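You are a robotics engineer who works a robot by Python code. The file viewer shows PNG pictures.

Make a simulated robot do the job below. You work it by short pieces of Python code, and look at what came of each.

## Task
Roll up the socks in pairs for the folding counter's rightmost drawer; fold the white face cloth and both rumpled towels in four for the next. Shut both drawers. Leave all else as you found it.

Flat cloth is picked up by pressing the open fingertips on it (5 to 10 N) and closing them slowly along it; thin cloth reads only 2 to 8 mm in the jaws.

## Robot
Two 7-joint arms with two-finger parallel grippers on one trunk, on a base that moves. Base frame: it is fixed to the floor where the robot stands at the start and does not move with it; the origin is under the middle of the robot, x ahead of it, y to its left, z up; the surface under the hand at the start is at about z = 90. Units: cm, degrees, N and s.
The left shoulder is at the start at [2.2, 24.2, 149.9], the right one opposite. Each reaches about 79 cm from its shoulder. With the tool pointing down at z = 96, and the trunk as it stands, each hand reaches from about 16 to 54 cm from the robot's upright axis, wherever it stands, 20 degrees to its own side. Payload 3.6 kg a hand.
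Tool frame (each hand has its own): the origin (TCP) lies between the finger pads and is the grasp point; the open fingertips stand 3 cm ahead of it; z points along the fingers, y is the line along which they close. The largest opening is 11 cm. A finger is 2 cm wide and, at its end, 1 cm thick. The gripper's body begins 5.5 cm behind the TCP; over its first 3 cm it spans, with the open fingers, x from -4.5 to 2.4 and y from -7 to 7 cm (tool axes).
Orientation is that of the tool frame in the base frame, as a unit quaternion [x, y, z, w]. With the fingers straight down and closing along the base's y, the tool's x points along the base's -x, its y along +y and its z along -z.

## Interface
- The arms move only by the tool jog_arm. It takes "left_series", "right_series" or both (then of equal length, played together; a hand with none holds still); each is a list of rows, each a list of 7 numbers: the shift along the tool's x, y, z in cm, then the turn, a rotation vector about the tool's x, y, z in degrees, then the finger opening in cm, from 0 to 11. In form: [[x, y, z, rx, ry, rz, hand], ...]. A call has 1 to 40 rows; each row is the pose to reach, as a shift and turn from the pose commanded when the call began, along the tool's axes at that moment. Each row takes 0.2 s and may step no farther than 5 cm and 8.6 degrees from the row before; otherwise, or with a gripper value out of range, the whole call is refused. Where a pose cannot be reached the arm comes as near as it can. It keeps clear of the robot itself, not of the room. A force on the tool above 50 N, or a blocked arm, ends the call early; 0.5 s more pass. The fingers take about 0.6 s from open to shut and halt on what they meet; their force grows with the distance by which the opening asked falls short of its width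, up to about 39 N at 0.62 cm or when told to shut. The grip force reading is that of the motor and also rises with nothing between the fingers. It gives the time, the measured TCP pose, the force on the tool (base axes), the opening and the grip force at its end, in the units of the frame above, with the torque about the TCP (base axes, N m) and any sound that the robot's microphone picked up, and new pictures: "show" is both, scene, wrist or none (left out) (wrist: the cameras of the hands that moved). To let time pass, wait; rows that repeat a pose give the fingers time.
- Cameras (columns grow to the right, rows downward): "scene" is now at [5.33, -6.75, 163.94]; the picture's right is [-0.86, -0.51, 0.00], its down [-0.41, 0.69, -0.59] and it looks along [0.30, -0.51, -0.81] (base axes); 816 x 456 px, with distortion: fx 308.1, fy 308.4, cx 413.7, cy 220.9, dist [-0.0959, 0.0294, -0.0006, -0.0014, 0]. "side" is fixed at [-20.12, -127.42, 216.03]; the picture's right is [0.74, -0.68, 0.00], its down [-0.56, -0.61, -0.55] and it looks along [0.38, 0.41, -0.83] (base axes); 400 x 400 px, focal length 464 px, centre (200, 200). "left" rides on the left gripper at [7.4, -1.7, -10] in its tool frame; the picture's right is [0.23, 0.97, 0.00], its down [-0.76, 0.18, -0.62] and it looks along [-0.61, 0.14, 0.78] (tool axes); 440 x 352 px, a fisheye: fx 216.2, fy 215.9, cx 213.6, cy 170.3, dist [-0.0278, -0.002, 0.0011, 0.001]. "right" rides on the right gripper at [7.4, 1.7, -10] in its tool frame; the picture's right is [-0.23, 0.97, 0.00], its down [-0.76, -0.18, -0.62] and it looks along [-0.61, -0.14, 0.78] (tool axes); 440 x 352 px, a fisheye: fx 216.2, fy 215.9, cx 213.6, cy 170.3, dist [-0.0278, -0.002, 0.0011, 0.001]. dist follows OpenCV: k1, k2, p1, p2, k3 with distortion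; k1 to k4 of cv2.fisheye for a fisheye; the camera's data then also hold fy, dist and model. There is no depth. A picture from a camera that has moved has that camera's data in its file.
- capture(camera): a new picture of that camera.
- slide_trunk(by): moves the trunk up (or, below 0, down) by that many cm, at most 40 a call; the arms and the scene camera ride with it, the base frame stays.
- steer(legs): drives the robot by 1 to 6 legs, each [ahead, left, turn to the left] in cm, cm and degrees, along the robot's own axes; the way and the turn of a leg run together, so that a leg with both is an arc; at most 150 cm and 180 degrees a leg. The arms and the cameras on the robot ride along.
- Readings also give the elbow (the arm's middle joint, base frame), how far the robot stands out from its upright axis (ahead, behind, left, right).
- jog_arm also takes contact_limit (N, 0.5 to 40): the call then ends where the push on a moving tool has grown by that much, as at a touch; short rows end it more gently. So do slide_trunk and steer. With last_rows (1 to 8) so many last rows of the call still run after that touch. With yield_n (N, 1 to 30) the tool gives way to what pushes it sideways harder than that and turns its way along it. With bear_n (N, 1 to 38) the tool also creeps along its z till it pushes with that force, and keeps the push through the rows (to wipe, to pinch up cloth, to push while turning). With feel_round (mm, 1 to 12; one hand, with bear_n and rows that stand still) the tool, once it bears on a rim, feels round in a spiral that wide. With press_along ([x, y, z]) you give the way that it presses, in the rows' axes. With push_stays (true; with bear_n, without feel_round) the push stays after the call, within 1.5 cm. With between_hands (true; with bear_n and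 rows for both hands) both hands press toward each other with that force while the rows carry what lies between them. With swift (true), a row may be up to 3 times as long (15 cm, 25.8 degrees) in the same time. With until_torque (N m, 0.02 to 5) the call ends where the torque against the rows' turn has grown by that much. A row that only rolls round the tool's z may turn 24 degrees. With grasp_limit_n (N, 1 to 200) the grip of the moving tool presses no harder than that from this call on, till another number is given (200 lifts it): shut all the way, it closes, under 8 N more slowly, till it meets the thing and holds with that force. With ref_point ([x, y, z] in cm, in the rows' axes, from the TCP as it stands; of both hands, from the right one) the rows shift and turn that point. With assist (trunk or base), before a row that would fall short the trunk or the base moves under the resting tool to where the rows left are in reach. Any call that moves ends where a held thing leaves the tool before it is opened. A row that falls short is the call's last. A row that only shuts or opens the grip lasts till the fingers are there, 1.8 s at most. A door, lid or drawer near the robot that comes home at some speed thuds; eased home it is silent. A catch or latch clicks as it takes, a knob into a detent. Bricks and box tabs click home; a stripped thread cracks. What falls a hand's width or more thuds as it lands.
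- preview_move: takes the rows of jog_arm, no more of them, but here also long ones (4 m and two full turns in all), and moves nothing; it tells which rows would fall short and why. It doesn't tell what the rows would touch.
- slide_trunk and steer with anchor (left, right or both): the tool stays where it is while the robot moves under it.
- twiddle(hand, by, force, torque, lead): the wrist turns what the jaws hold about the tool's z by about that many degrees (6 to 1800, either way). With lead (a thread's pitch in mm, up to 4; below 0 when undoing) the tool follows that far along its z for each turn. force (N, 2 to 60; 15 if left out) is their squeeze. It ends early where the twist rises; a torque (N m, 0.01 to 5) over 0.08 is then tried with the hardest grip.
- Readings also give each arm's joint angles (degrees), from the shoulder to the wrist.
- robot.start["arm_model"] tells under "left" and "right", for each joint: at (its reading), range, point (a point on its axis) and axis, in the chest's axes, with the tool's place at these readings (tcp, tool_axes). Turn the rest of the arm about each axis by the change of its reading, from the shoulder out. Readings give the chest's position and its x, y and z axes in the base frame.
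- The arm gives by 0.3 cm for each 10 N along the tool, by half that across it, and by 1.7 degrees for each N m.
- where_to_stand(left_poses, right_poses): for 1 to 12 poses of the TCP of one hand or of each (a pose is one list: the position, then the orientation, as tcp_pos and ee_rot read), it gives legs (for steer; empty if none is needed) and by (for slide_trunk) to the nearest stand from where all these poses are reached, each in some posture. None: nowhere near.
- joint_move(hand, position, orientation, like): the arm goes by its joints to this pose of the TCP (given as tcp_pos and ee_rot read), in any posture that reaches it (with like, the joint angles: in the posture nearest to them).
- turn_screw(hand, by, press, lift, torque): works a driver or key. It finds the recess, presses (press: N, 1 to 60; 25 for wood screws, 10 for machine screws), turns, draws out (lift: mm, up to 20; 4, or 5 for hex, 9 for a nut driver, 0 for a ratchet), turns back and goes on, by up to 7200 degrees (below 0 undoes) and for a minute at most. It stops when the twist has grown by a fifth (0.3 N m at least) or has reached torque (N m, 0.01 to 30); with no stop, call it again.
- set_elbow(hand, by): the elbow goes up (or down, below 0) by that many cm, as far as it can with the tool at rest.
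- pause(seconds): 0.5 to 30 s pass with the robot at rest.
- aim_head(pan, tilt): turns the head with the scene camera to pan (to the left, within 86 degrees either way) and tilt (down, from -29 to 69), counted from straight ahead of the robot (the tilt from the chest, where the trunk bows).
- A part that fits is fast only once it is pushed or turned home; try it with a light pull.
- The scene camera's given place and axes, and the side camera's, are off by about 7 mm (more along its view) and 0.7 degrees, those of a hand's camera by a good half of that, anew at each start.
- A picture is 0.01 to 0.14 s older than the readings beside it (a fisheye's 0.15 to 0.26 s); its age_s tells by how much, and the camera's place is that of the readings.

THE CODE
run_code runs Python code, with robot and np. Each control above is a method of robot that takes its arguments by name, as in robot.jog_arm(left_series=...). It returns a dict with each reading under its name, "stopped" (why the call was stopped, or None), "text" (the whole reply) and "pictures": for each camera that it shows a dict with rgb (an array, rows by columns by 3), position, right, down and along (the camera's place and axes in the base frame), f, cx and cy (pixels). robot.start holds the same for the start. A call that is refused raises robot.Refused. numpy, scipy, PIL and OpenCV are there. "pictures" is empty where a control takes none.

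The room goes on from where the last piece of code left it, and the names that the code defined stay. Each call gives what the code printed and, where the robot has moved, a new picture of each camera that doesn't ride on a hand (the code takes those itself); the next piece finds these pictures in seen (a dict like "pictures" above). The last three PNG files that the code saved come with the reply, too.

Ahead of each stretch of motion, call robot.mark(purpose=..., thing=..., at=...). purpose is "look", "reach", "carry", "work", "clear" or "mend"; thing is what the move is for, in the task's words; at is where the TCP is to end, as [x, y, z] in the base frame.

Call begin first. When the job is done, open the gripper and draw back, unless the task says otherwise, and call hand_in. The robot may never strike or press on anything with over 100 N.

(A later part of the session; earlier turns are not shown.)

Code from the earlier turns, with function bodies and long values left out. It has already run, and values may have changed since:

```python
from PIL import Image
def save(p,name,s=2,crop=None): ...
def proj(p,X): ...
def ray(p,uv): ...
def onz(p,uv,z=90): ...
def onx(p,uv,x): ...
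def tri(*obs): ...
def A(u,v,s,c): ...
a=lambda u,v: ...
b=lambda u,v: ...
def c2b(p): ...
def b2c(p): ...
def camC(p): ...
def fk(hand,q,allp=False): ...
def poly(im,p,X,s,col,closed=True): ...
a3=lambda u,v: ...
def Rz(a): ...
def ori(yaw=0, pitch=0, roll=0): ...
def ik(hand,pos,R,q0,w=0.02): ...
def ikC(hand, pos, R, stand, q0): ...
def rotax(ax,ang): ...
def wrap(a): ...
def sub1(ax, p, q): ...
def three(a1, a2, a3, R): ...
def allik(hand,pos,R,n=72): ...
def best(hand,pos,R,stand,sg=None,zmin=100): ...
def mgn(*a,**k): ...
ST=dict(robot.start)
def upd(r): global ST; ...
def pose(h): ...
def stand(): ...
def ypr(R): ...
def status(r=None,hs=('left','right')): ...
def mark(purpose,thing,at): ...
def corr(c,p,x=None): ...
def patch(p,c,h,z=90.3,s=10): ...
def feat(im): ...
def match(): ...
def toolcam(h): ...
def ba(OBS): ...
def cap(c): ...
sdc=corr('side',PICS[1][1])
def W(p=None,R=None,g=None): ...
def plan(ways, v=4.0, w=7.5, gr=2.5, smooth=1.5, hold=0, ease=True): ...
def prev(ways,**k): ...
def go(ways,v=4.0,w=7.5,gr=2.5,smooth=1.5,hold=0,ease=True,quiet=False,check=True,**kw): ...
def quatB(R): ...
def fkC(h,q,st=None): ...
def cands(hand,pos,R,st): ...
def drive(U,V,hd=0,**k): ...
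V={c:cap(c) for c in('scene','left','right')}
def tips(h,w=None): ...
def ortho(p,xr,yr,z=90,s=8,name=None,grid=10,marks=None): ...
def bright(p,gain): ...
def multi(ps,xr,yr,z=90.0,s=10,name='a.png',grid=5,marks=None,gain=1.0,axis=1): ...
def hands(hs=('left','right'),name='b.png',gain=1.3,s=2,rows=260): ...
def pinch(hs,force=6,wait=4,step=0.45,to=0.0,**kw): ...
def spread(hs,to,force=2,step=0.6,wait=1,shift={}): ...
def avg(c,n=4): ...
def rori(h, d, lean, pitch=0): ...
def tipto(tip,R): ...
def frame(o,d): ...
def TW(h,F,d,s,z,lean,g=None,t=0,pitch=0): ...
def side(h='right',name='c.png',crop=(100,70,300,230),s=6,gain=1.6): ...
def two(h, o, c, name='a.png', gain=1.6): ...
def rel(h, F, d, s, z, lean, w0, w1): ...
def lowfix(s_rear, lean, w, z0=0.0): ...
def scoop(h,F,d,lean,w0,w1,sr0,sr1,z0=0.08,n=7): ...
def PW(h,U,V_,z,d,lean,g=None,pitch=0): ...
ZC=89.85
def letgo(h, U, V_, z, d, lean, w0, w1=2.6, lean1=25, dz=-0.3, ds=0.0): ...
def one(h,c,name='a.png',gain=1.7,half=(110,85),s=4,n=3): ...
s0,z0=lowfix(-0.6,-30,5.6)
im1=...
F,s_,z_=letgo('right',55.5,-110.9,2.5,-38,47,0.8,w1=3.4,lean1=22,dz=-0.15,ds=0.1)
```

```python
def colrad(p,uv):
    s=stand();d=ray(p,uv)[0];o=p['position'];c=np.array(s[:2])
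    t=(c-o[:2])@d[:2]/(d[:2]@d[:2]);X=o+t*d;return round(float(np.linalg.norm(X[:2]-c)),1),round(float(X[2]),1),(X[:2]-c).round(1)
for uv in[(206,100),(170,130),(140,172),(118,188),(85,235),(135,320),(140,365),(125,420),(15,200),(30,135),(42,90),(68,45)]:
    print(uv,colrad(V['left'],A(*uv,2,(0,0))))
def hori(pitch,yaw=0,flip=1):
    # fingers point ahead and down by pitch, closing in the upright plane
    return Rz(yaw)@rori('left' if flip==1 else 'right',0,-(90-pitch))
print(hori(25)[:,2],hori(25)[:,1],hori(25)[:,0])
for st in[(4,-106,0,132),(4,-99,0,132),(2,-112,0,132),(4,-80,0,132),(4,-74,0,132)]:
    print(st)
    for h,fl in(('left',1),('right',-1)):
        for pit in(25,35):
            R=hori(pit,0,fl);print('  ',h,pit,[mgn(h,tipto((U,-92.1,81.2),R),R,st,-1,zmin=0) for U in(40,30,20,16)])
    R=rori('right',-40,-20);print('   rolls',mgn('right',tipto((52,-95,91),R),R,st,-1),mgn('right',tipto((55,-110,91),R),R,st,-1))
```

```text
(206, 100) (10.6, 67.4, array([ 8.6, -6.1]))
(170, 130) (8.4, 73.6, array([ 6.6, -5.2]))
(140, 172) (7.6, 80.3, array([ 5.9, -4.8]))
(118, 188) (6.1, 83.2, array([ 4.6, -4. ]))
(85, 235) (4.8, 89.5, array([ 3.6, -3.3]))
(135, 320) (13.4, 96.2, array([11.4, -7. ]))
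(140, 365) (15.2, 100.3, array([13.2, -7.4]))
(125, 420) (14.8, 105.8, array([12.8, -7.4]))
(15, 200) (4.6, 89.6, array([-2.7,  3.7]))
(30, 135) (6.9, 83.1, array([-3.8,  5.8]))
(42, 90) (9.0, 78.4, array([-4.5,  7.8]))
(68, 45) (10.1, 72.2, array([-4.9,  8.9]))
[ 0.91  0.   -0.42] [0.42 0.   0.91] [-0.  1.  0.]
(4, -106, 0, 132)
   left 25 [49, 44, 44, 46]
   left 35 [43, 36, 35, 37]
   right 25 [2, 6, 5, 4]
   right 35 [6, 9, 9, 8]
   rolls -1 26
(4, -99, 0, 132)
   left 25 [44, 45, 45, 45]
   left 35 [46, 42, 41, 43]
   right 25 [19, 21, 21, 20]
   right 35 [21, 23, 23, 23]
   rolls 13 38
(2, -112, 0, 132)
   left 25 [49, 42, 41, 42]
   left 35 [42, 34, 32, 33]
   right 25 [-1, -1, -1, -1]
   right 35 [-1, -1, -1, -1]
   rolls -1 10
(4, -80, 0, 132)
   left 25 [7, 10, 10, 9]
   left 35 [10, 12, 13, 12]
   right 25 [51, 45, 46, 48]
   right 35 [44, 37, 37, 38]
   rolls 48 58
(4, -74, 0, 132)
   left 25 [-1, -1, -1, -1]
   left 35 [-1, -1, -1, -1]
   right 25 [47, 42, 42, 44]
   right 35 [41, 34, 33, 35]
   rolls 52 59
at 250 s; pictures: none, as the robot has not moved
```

```python
Rh=hori(25,0,-1)
mark('reach','rightmost drawer',tipto((40.2,-92.1,80.8),Rh))
r=drive(7.5,-67,0)
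ways={'right':[PW('right',36,-86,7,-10,-30,5),W(tipto((33,-91,88),hori(35,0,-1)),hori(35,0,-1),4),W(tipto((35,-92.1,83.2),Rh),Rh,3.4)]}
r=prev(ways)
if 'every row' in r['text']:
    r=go(ways,v=3)
    hands(rows=352)
```

```text
t 252.6 stand [  7.3 -67.1   0.  131.9]
  left [ 44.61 -48.78 100.98] ypr [-90.8  34.7   0.2] w 8.93 gf 0.1 F [ 0.9 -0.2 -0.6] q [ 54  62 -72 116 109 -66 -30] el [ 25. -17. 122.]
  right [ 44.15 -78.88 102.76] ypr [59.6  0.1  0.1] w 6.5 gf 0.1 F [-0.3  0.1  0.2] q [ 82  34 -97 117 106 -99  54] el [  38. -107.  126.]
12 rows: right hand would fall short: row 6, 7, 8, 9 (row 6: joint 4 at its end (1 is at the shoulder); short by 2.5 cm and 7.0 degrees; another posture of the arm reaches the last pose; with assist the robot looks for a place from which the rows are in reach)
at 253 s; pictures: scene, side
```

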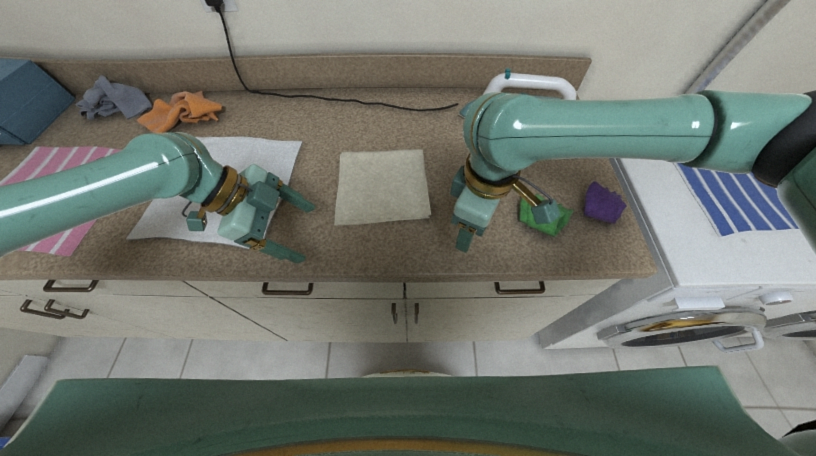

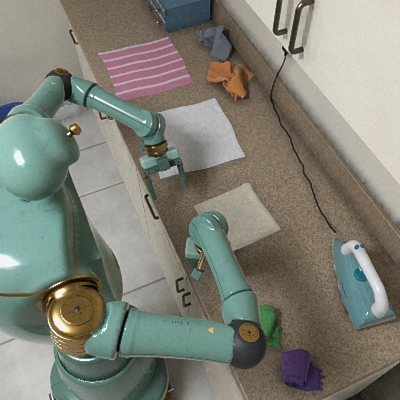

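```python
ways={'right':[PW('right',36,-86,5,-12,-8,5),PW('right',34,-91,-3.5,-3,-36,4),W(tipto((35,-92.1,83.2),Rh),Rh,3.4)]}
r=prev(ways)
if 'every row' in r['text']:
    r=go(ways,v=3)
    hands(rows=352)
```

```text
13 rows: every row is in reach
  | right joints allow a turn about the tool's z of: [150.0, -270.0]
t 255.9 stand [  7.3 -67.1   0.  131.9]
  right [ 32.22 -92.09  84.46] ypr [ 90.1  -0.2 -64.8] w 3.42 gf 0.1 F [-0.2  0.2 -0.8] q [  33   48 -122  110  -19 -108   73] el [  21. -113.  111.]
at 256 s; pictures: scene, side, b.png
```

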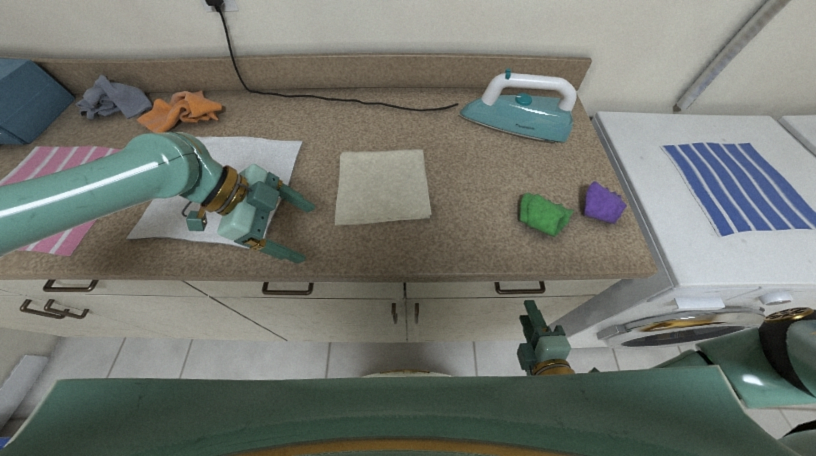

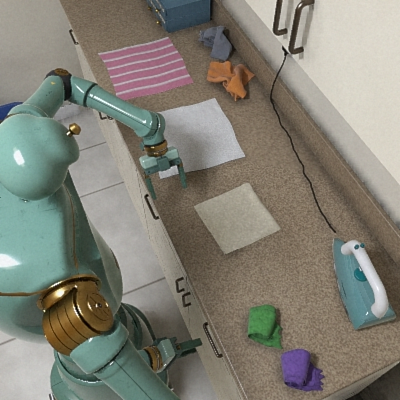

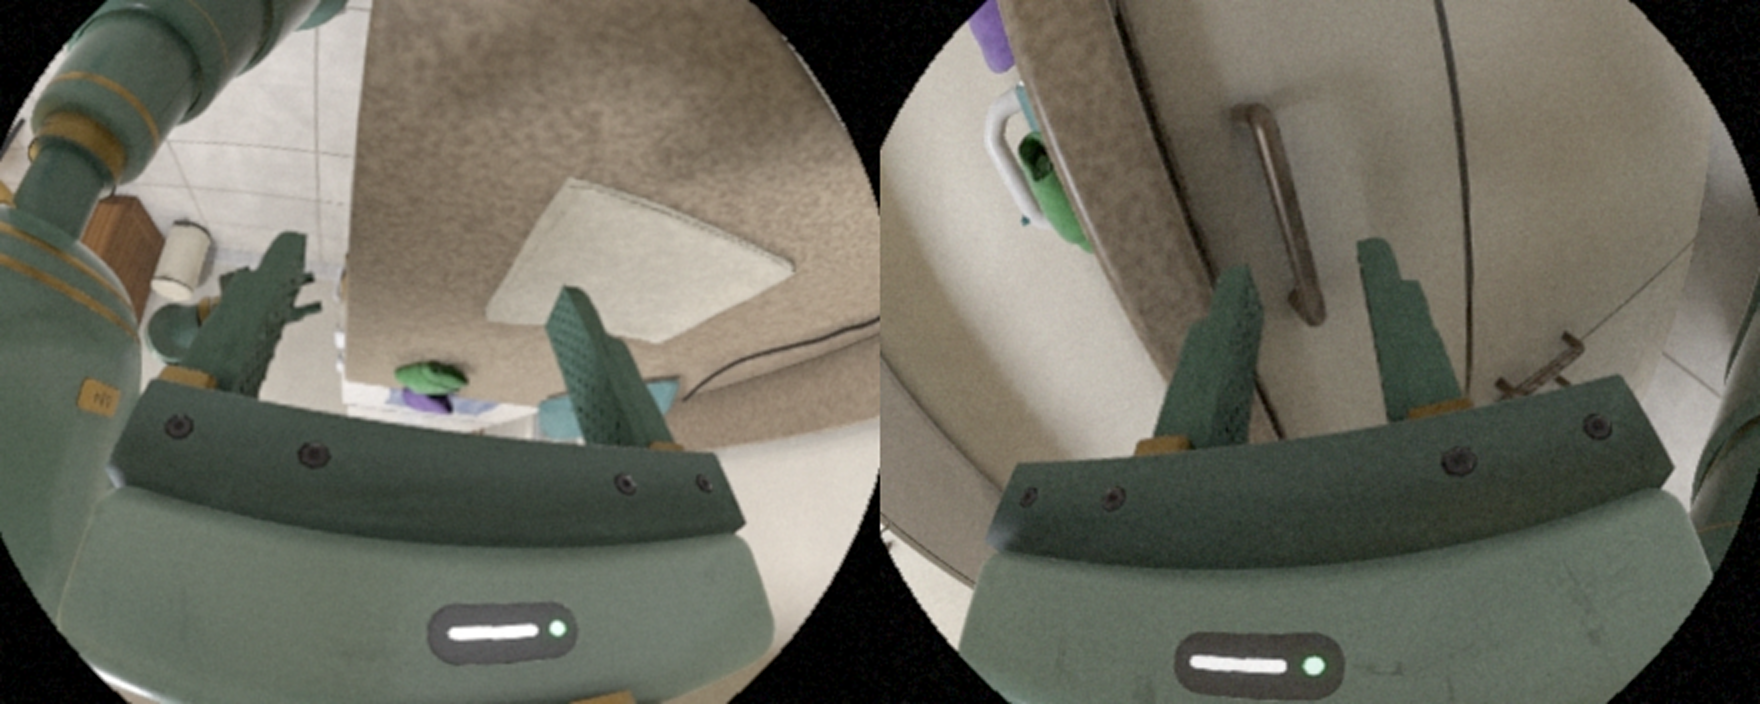

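```python
V['scene']=avg('scene');V['side']=avg('side')
rp=V['right'];R2=lambda u,v:A(u-880,v,2,(0,0))
print(tri((rp,R2(1263,115)),(V['scene'],(542,291))),tri((rp,R2(1316,315)),(V['scene'],(498,291.5))))
print(tri((rp,R2(1263,115)),(sdc,a(652,1118))),tri((rp,R2(1316,315)),(sdc,a(566,933))))
print('post feet',onz(rp,[R2(1240,113),R2(1296,298)],81.3))
print('drawer gaps',onx(rp,[R2(1165,150),R2(1215,270),R2(1465,200),R2(1470,330)],42))
print('edge',onz(rp,[R2(1060,200),R2(1140,330)],89.85),onz(V['scene'],[(300,277),(600,274)],89.85))
V['scene0']=V['scene']
save(V['scene'],'a.png',6,crop=(240,260,560,340))
```

```text
(array([ 39.03, -96.96,  81.79]), array([0.13, 0.13])) (array([ 39.27, -87.23,  81.8 ]), array([0.14, 0.14]))
(array([ 39.06, -97.12,  81.84]), array([0.05, 0.05])) (array([ 39.11, -87.47,  81.93]), array([0.02, 0.02]))
post feet [[ 44.2  -96.92  81.3 ]
 [ 43.97 -85.76  81.3 ]]
drawer gaps [[ 42.   -96.72  85.53]
 [ 42.   -90.4   85.31]
 [ 42.   -88.66  69.6 ]
 [ 42.   -78.2   69.52]]
edge [[ 38.24 -97.14  89.85]
 [ 41.82 -89.28  89.85]] [[  39.87  -47.51   89.85]
 [  39.32 -105.8    89.85]]
at 256 s; pictures: a.png
```

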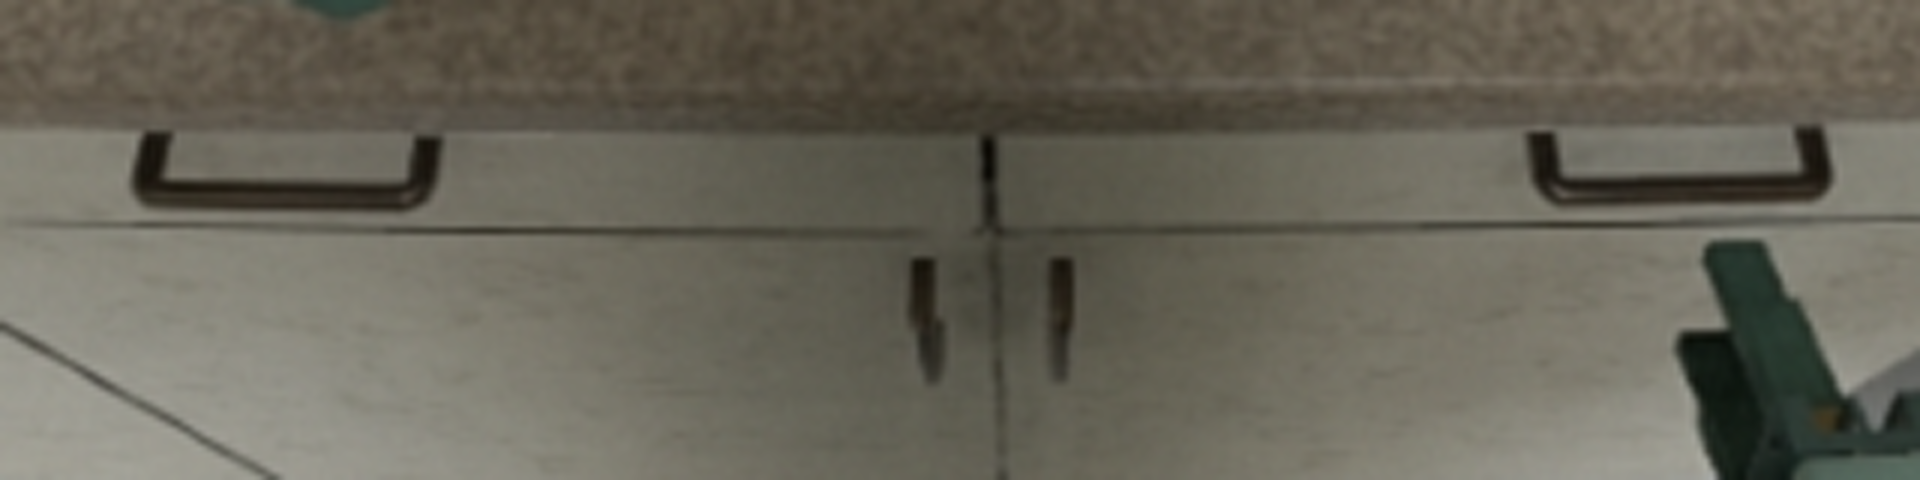

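```python
r=go({'right':[W(tipto((37.6,-92.2,82.55),Rh),Rh,2.9),W(tipto((40.3,-92.2,81.3),Rh),Rh,2.9)]},v=1.2,contact_limit=8)
if not r['stopped']:
    r=go({'right':[W(None,None,0.0)]},gr=1.0,hold=1,ease=False)
    if ST['right_grip_width']>0.5:
        p,R=pose('right');ways={'right':[W(p+np.array([-21,0,0]),R)]}
        r=prev(ways)
        mark('work','rightmost drawer',p+np.array([-21,0,0]))
        r=go(ways,v=2.2,yield_n=8)
hands(rows=352)
```

```text
| right joints allow a turn about the tool's z of: [340.0, -260.0]
t 258.8 stand [  7.3 -67.1   0.  131.9]
  right [ 37.68 -92.2   82.66] ypr [ 90.    0.  -65.1] w 2.8 gf 0.1 F [-0.1  0.3 -0.6] q [  39   45 -122  102  -18 -100   72] el [  24. -112.  112.]
  | left_mean force: [0.88, -0.47, -0.48]
  | right_mean force: [-0.22, 0.3, -0.08]
  | right joints allow a turn about the tool's z of: [340.0, -260.0]
t 260.0 stand [  7.3 -67.1   0.  131.9]
  right [ 37.62 -92.2   82.65] ypr [ 90.1  -0.1 -65.1] w 1.06 gf 35.1 F [-0.5  0.7  0.7] q [  39   45 -122  102  -18 -100   72] el [  24. -112.  112.]
7 rows: every row is in reach
  | right joints allow a turn about the tool's z of: [100.0, -290.0]
t 262.9 stand [  7.3 -67.1   0.  131.9]
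  right [ 16.65 -91.9   82.71] ypr [ 90.1  -0.  -65.7] w 1.06 gf 34.8 F [2.9 5.4 0.6] q [   6   45 -116  100  -31 -122   83] el [  11. -112.  108.]
at 263 s; pictures: scene, side, b.png
```

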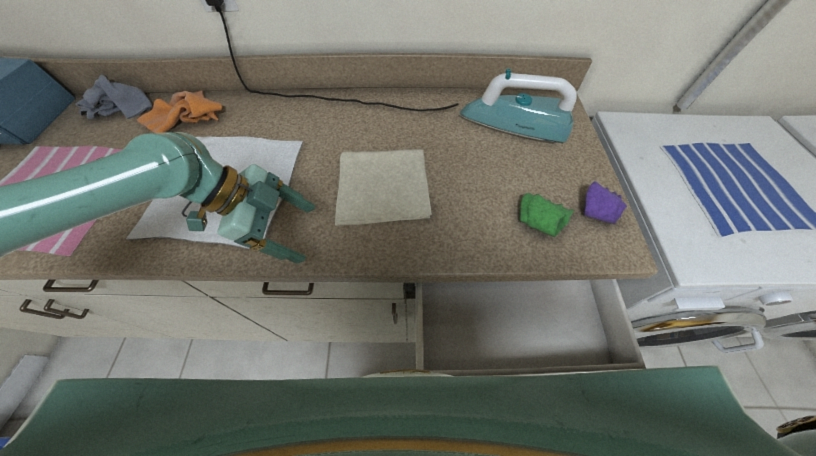

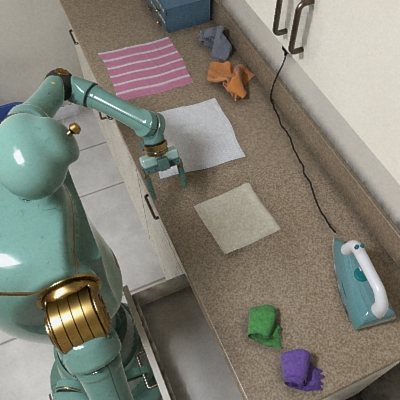

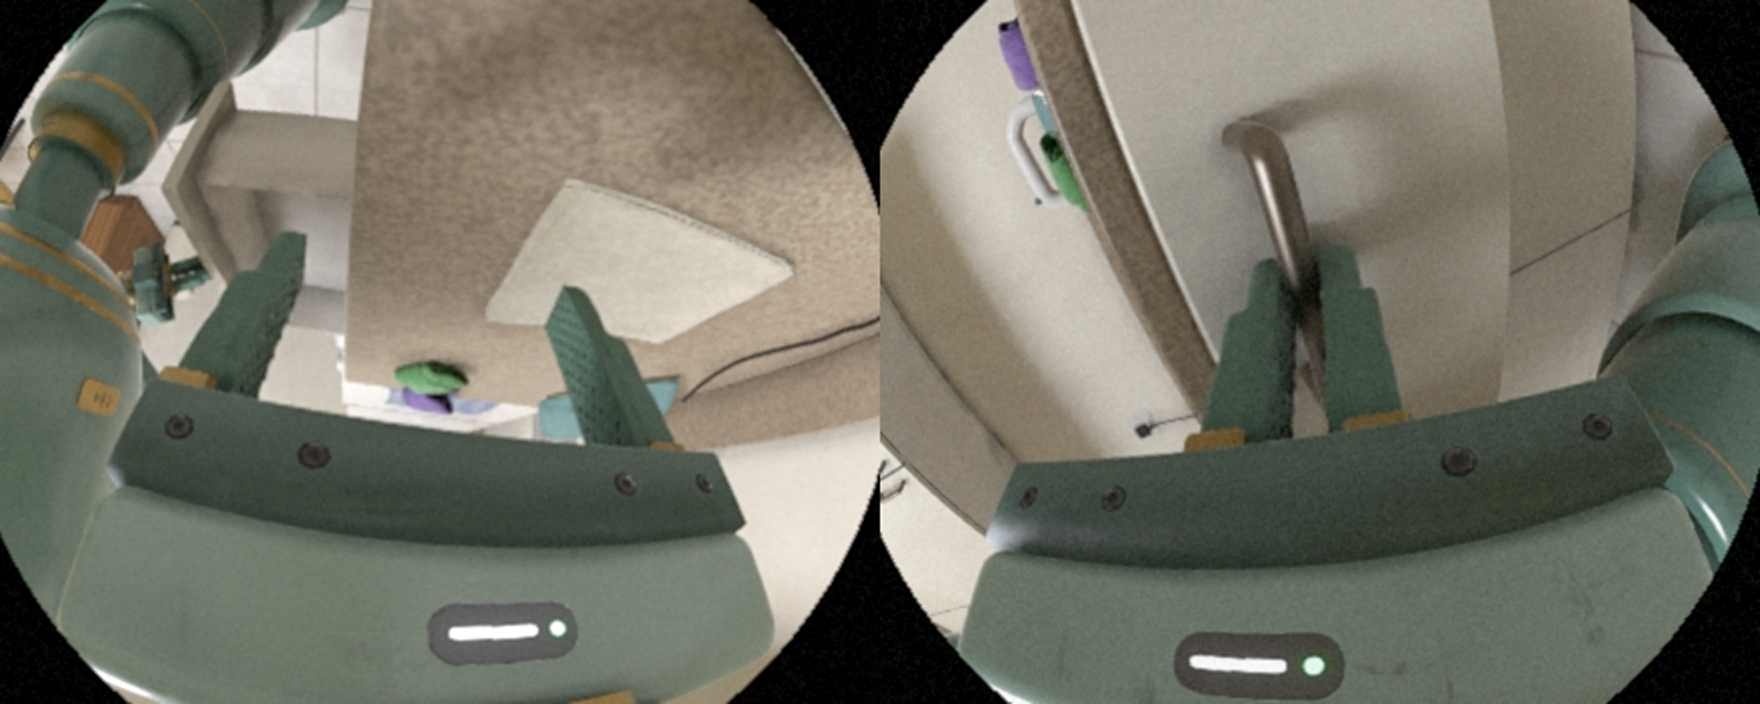

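```python
mark('work','rightmost drawer',(11.7,-91.8,82.7))
r=upd(robot.steer(legs=[[-5,0.1,0]]));status(r)
V['scene']=avg('scene');V['side']=avg('side');V['left']=avg('left')
save(bright(V['scene'],1.5),'a.png',5,crop=(380,250,700,400))
save(bright(V['side'],1.5),'b.png',6,crop=(90,250,260,400))
```

```text
t 264.3 stand [  2.4 -67.6  -0.1 131.9]
  left [ 39.64 -48.56 100.96] ypr [-90.7  34.9   0.2] w 8.93 gf 0.1 F [ 0.9 -0.2 -0.7] q [ 54  62 -72 116 109 -66 -30] el [ 20. -17. 122.]
  right [ 11.59 -91.85  82.73] ypr [ 90.2  -0.1 -65.4] w 1.06 gf 35.4 F [-0.1  4.4  1. ] q [   6   46 -116  100  -31 -122   83] el [   6. -112.  108.]
at 264 s; pictures: scene, side, a.png, b.png
```

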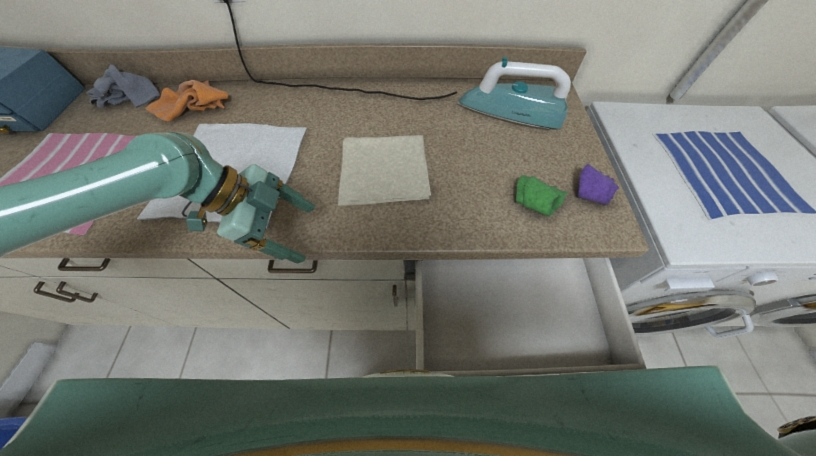

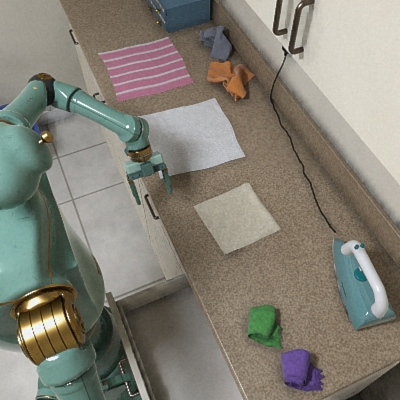

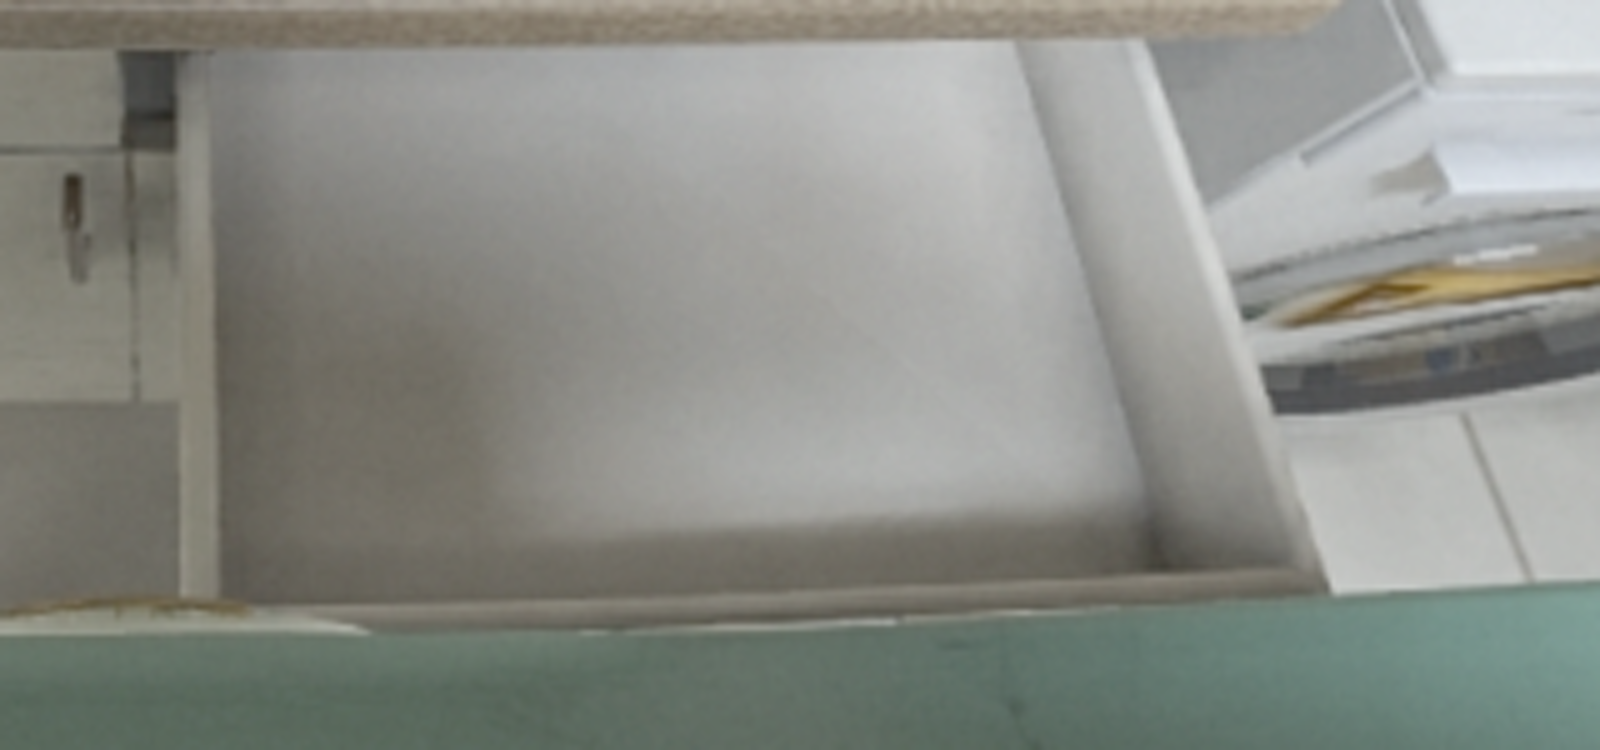

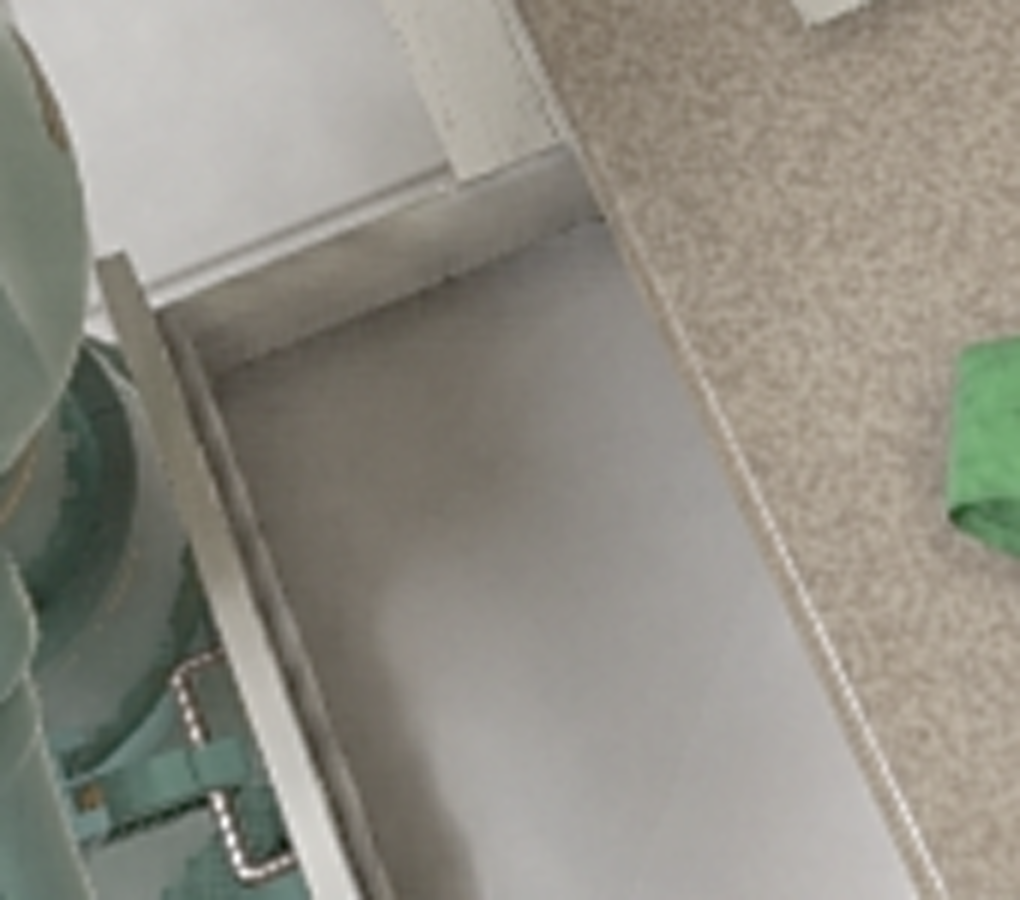

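```python
a5=lambda u,v:A(u,v,5,(380,250));b6=lambda u,v:A(u,v,6,(90,250))
def ony(p,uv,y):
    d=ray(p,uv);o=np.array(p['position']);t=(y-o[1])/d[:,1];return np.round(o+d*t[:,None],2)
print('left top corner',tri((V['scene'],a5(220,603)),(V['side'],b6(172,305))))
for z in(80,82):print(z,onz(V['scene'],[a5(220,603),a5(212,60),a5(1300,567),a5(1130,45)],z))
for z in(71,72,73):print(z,onz(V['scene'],[a5(1165,570),a5(1015,45)],z),onz(V['side'],[b6(215,378),b6(590,220)],z))
for Vw in(-70,-70.5,-71):print(Vw,ony(V['side'],[b6(215,378),b6(590,220),b6(172,305),b6(560,150)],Vw))
print('front top',onz(V['side'],[b6(95,260),b6(128,252),b6(315,900),b6(360,895)],85.5))
```

```text
left top corner (array([ 18.85, -70.51,  83.84]), array([0.12, 0.12]))
80 [[  19.33  -70.65   80.  ]
 [  42.29  -71.07   80.  ]
 [  18.66 -114.77   80.  ]
 [  42.04 -115.22   80.  ]]
82 [[  19.14  -70.57   82.  ]
 [  41.4   -70.97   82.  ]
 [  18.5  -113.32   82.  ]
 [  41.15 -113.76   82.  ]]
71 [[  19.66 -114.65   71.  ]
 [  46.23 -115.15   71.  ]] [[ 19.35 -69.89  71.  ]
 [ 41.34 -70.02  71.  ]]
72 [[  19.57 -114.02   72.  ]
 [  45.78 -114.51   72.  ]] [[ 19.36 -70.28  72.  ]
 [ 41.19 -70.42  72.  ]]
73 [[  19.49 -113.38   73.  ]
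 [  45.34 -113.87   73.  ]] [[ 19.36 -70.68  73.  ]
 [ 41.05 -70.81  73.  ]]
-70 [[ 19.36 -70.    71.28]
 [ 41.35 -70.    70.95]
 [ 18.72 -70.    82.58]
 [ 39.93 -70.    81.62]]
-70.5 [[ 19.36 -70.5   72.54]
 [ 41.16 -70.5   72.21]
 [ 18.73 -70.5   83.74]
 [ 39.76 -70.5   82.79]]
-71 [[ 19.37 -71.    73.8 ]
 [ 40.98 -71.    73.47]
 [ 18.74 -71.    84.9 ]
 [ 39.59 -71.    83.96]]
front top [[  16.04  -67.44   85.5 ]
 [  17.67  -67.72   85.5 ]
 [  15.48  -99.77   85.5 ]
 [  17.35 -100.4    85.5 ]]
at 264 s; pictures: none, as the robot has not moved
```

```python
mark('clear','rightmost drawer',(8.5,-92,84))
r=go({'right':[W(None,None,3.2)]},gr=1.2,ease=False,quiet=True,hold=1)
F=frame((51.3,-109.2),-32)
s0,z0=lowfix(-0.7,-30,7.6)
ways={'right':[PW('right',11,-92,-7.0,0,-65),PW('right',12.5,-96,1,0,-65,4),PW('right',25,-102,3,-10,-62,5.5),PW('right',42,-106,8,-25,-45,7),TW('right',F,-32,s0-1.2,z0+3.6,-31,7.6)]}
r=prev(ways)
if 'every row' in r['text']:
    mark('reach','purple socks',tipto(F(s0,z0),rori('right',-32,-30)))
    r=go(ways,v=3.5)
    one('right',F(3,2))
    multi([V['right'],cap('scene')],(42,66),(-120,-98),92,22,'b.png',gain=1.5,marks=tips('right'))
```

```text
16 rows: every row is in reach
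  | right joints allow a turn about the tool's z of: [160.0, -190.0]
t 270.3 stand [  2.4 -67.6  -0.1 131.8]
  right [  51.05 -109.1    98.4 ] ypr [ 58.1   0.  -31.1] w 7.56 gf 0.0 F [-0.5  0.  -0.2] q [ 67  66 -89 103  62 -75  15] el [  20. -119.  125.]
at 270 s; pictures: scene, side, a.png, b.png
```

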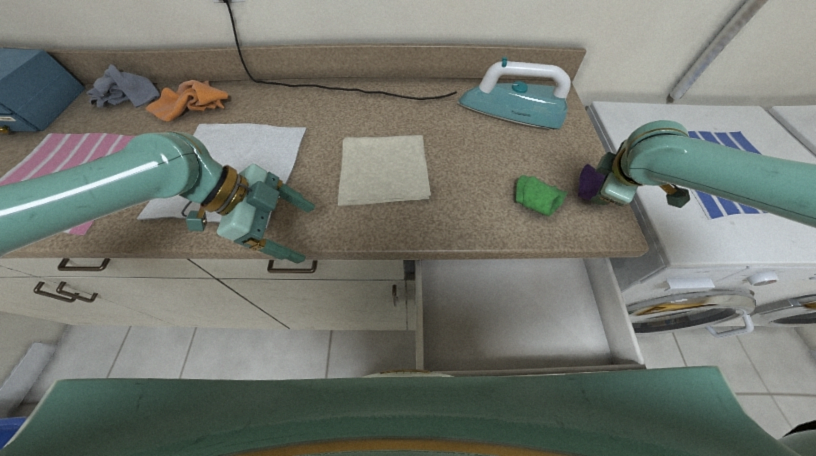

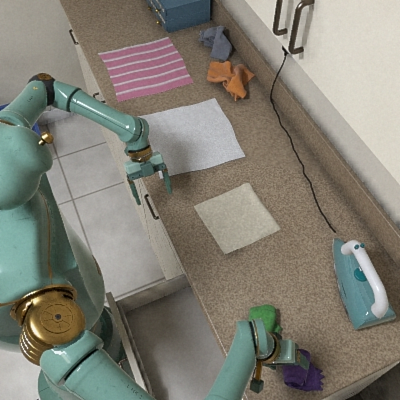

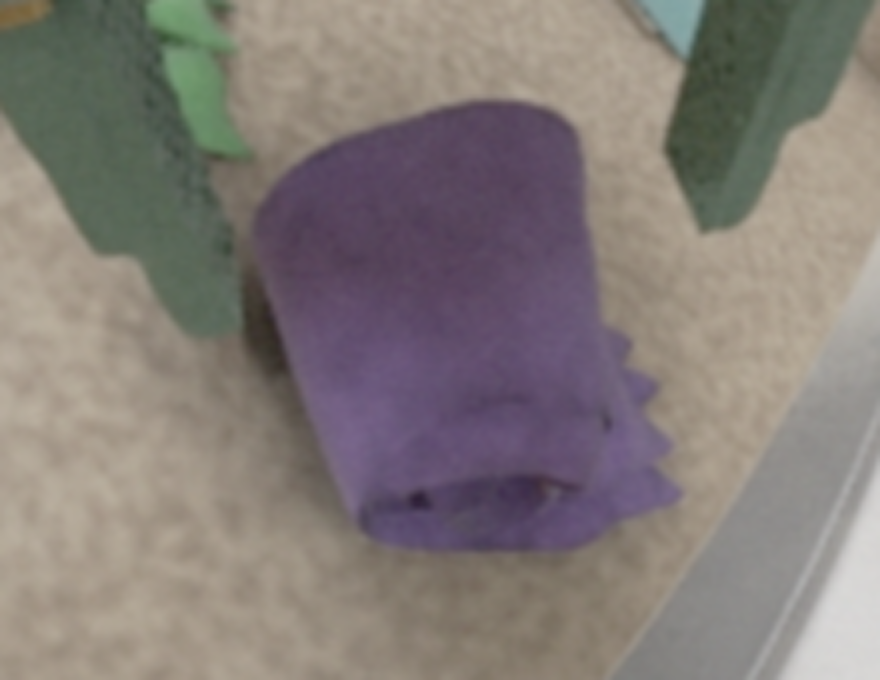

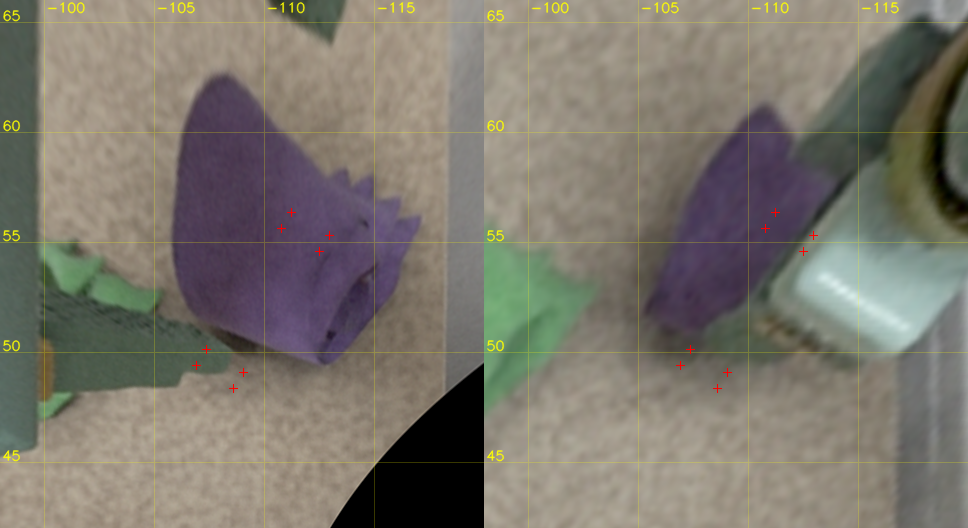

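```python
def softgrab(h,F,d,lean,w0,w1,sr0,sr1,z0=0.2,n=7):
    ws=[]
    for k in np.linspace(0,1,n+1):
        w=w0+(w1-w0)*k;s_,z_=lowfix(sr0+(sr1-sr0)*k,lean,w,z0);ws.append(TW(h,F,d,s_,z_,lean,w))
    r=go({h:ws},v=0.8,gr=0.7,smooth=0,ease=False,hold=1);return s_,z_
F=frame((50.9,-109.3),-32)
s0,z0=lowfix(-0.7,-30,7.6,0.25)
r=go({'right':[TW('right',F,-32,s0,z0,-30,7.6)]},v=1.3,quiet=True)
s2,z2=softgrab('right',F,-32,-30,7.6,1.7,-0.7,2.0,z0=0.25)
im1=one('right',F(3,2),None)
mark('carry','purple socks',(31.5,-100.5,78))
ways={'right':[TW('right',F,-36,s2,z2+5,-22),PW('right',47,-106,11,-55,-10)]}
r=go(ways,v=2)
im2=one('right',(47,-106,98.5),None)
Image.fromarray(np.concatenate([im1,im2],1)).save('a.png')
```

```text
| right joints allow a turn about the tool's z of: [170.0, -200.0]
t 274.7 stand [  2.4 -67.6  -0.1 131.9]
  right [  51.91 -109.95   93.8 ] ypr [ 57.6   0.4 -30.2] w 1.62 gf 8.1 F [-1.7  0.4  4.8] q [ 63  62 -89  94  58 -67  13] el [  21. -118.  123.]
  | right joints allow a turn about the tool's z of: [130.0, -210.0]
t 277.0 stand [  2.4 -67.6  -0.1 132. ]
  right [  46.77 -105.65  103.6 ] ypr [35.  -0.1 -9.9] w 1.57 gf 5.6 F [-0.3 -0.1 -0.4] q [ 78  66 -88 105 100 -97  36] el [  21. -119.  128.]
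at 278 s; pictures: scene, side, a.png
```

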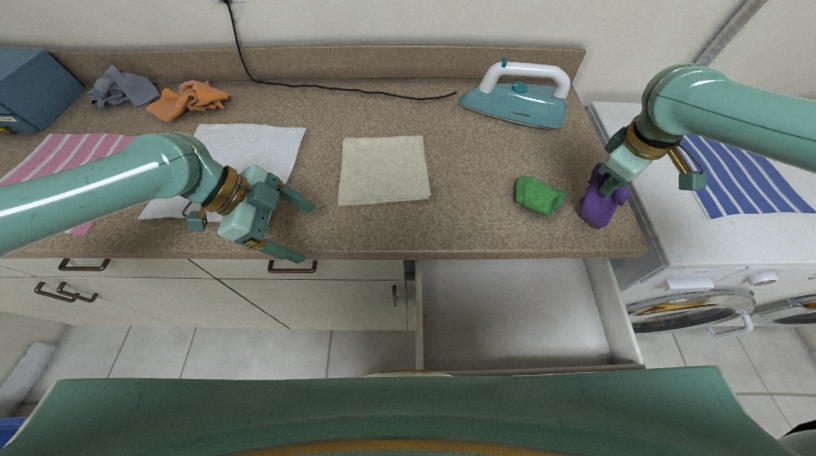

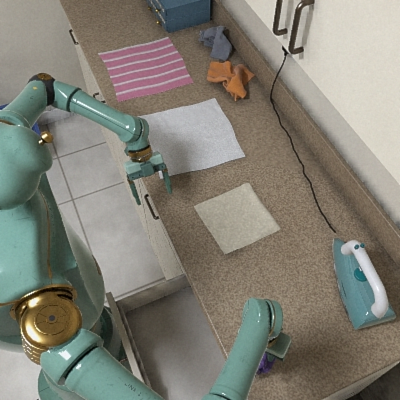

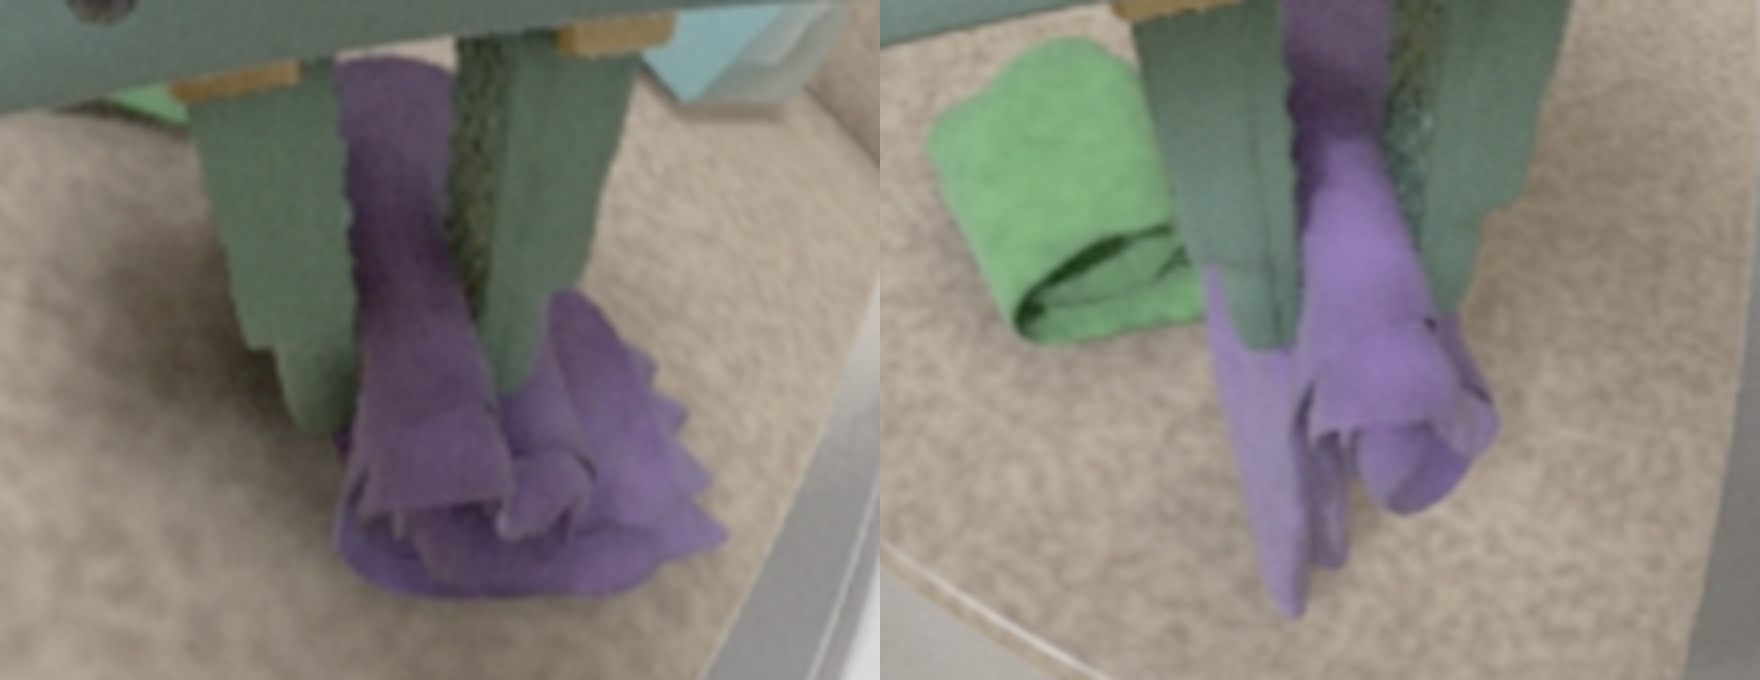

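```python
ZD=72.4-ZC
ways={'right':[PW('right',33,-104.5,8,-85,-10),PW('right',31.5,-104.5,ZD+9,-90,-10),PW('right',31.5,-101,ZD+6,-90,-10),PW('right',31.5,-97.2,ZD+3.2,-90,-4)]}
r=prev(ways)
r=go(ways,v=2.4)
im1=one('right',(31.5,-99,74),None)
r=go({'right':[PW('right',31.5,-98.8,ZD+3.1,-90,16),PW('right',31.5,-100.0,ZD+2.6,-90,30)]},v=0.9)
im2=one('right',(31.5,-99,74),None)
Image.fromarray(np.concatenate([im1,im2],1)).save('a.png')
```

```text
12 rows: every row is in reach
  | right joints allow a turn about the tool's z of: [90.0, -270.0]
t 281.8 stand [  2.4 -67.6  -0.1 131.9]
  right [ 31.41 -97.08  78.67] ypr [ 0.3  0.1 -4.1] w 1.57 gf 5.7 F [-0.2 -0.3  1.9] q [  49   53 -103  102   62  -66   86] el [  21. -115.  117.]
  | right joints allow a turn about the tool's z of: [200.0, -180.0]
t 283.8 stand [  2.4 -67.6  -0.1 131.9]
  right [  31.64 -101.42   77.89] ypr [-0.1  0.1 30.2] w 1.54 gf 3.9 F [-0.7  2.5 12.3] q [ 38  62 -91  82 126 -38  -2] el [  16. -118.  118.]
at 286 s; pictures: scene, side, a.png
```

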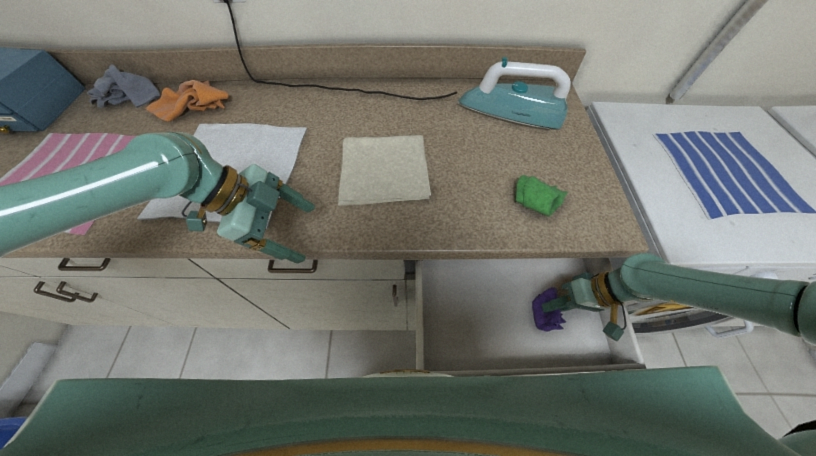

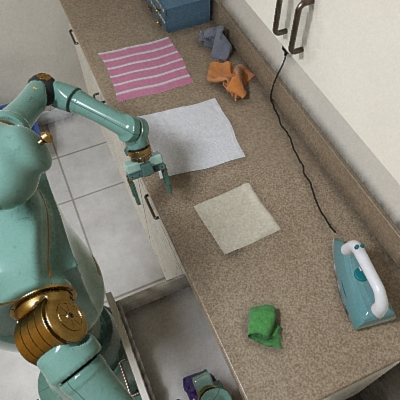

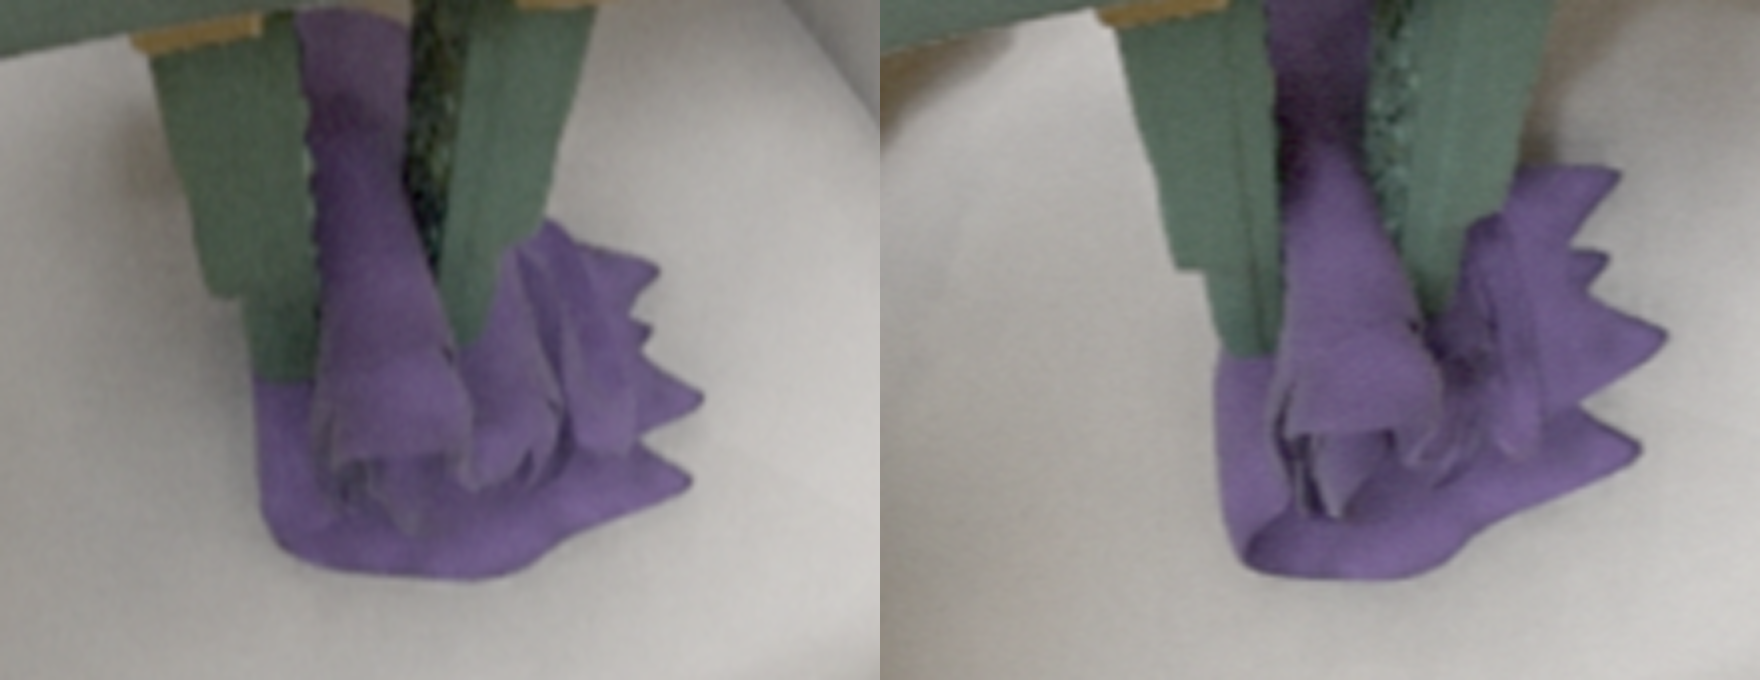

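```python
ways={'right':[PW('right',31.5,-98.5,ZD+5.2,-90,38),PW('right',31.5,-96.3,ZD+4.8,-90,45),PW('right',31.5,-97.4,ZD+3.9,-90,46),PW('right',31.5,-98.6,ZD+3.2,-90,46)]}
r=prev(ways)
if 'every row' in r['text']:
    r=go(ways,v=0.9,w=5,contact_limit=10)
    one('right',(31.5,-98,74))
```

```text
5 rows: every row is in reach
  | right joints allow a turn about the tool's z of: [200.0, -170.0]
t 288.7 stand [  2.4 -67.6  -0.1 131.9]
  right [  31.42 -100.76   77.44] ypr [ 0.1 -0.1 46.1] w 1.57 gf 4.8 F [0.8 0.8 3.7] q [ 23  56 -70  66 150 -59 -21] el [  14. -116.  114.]
at 289 s; pictures: scene, side, a.png
```

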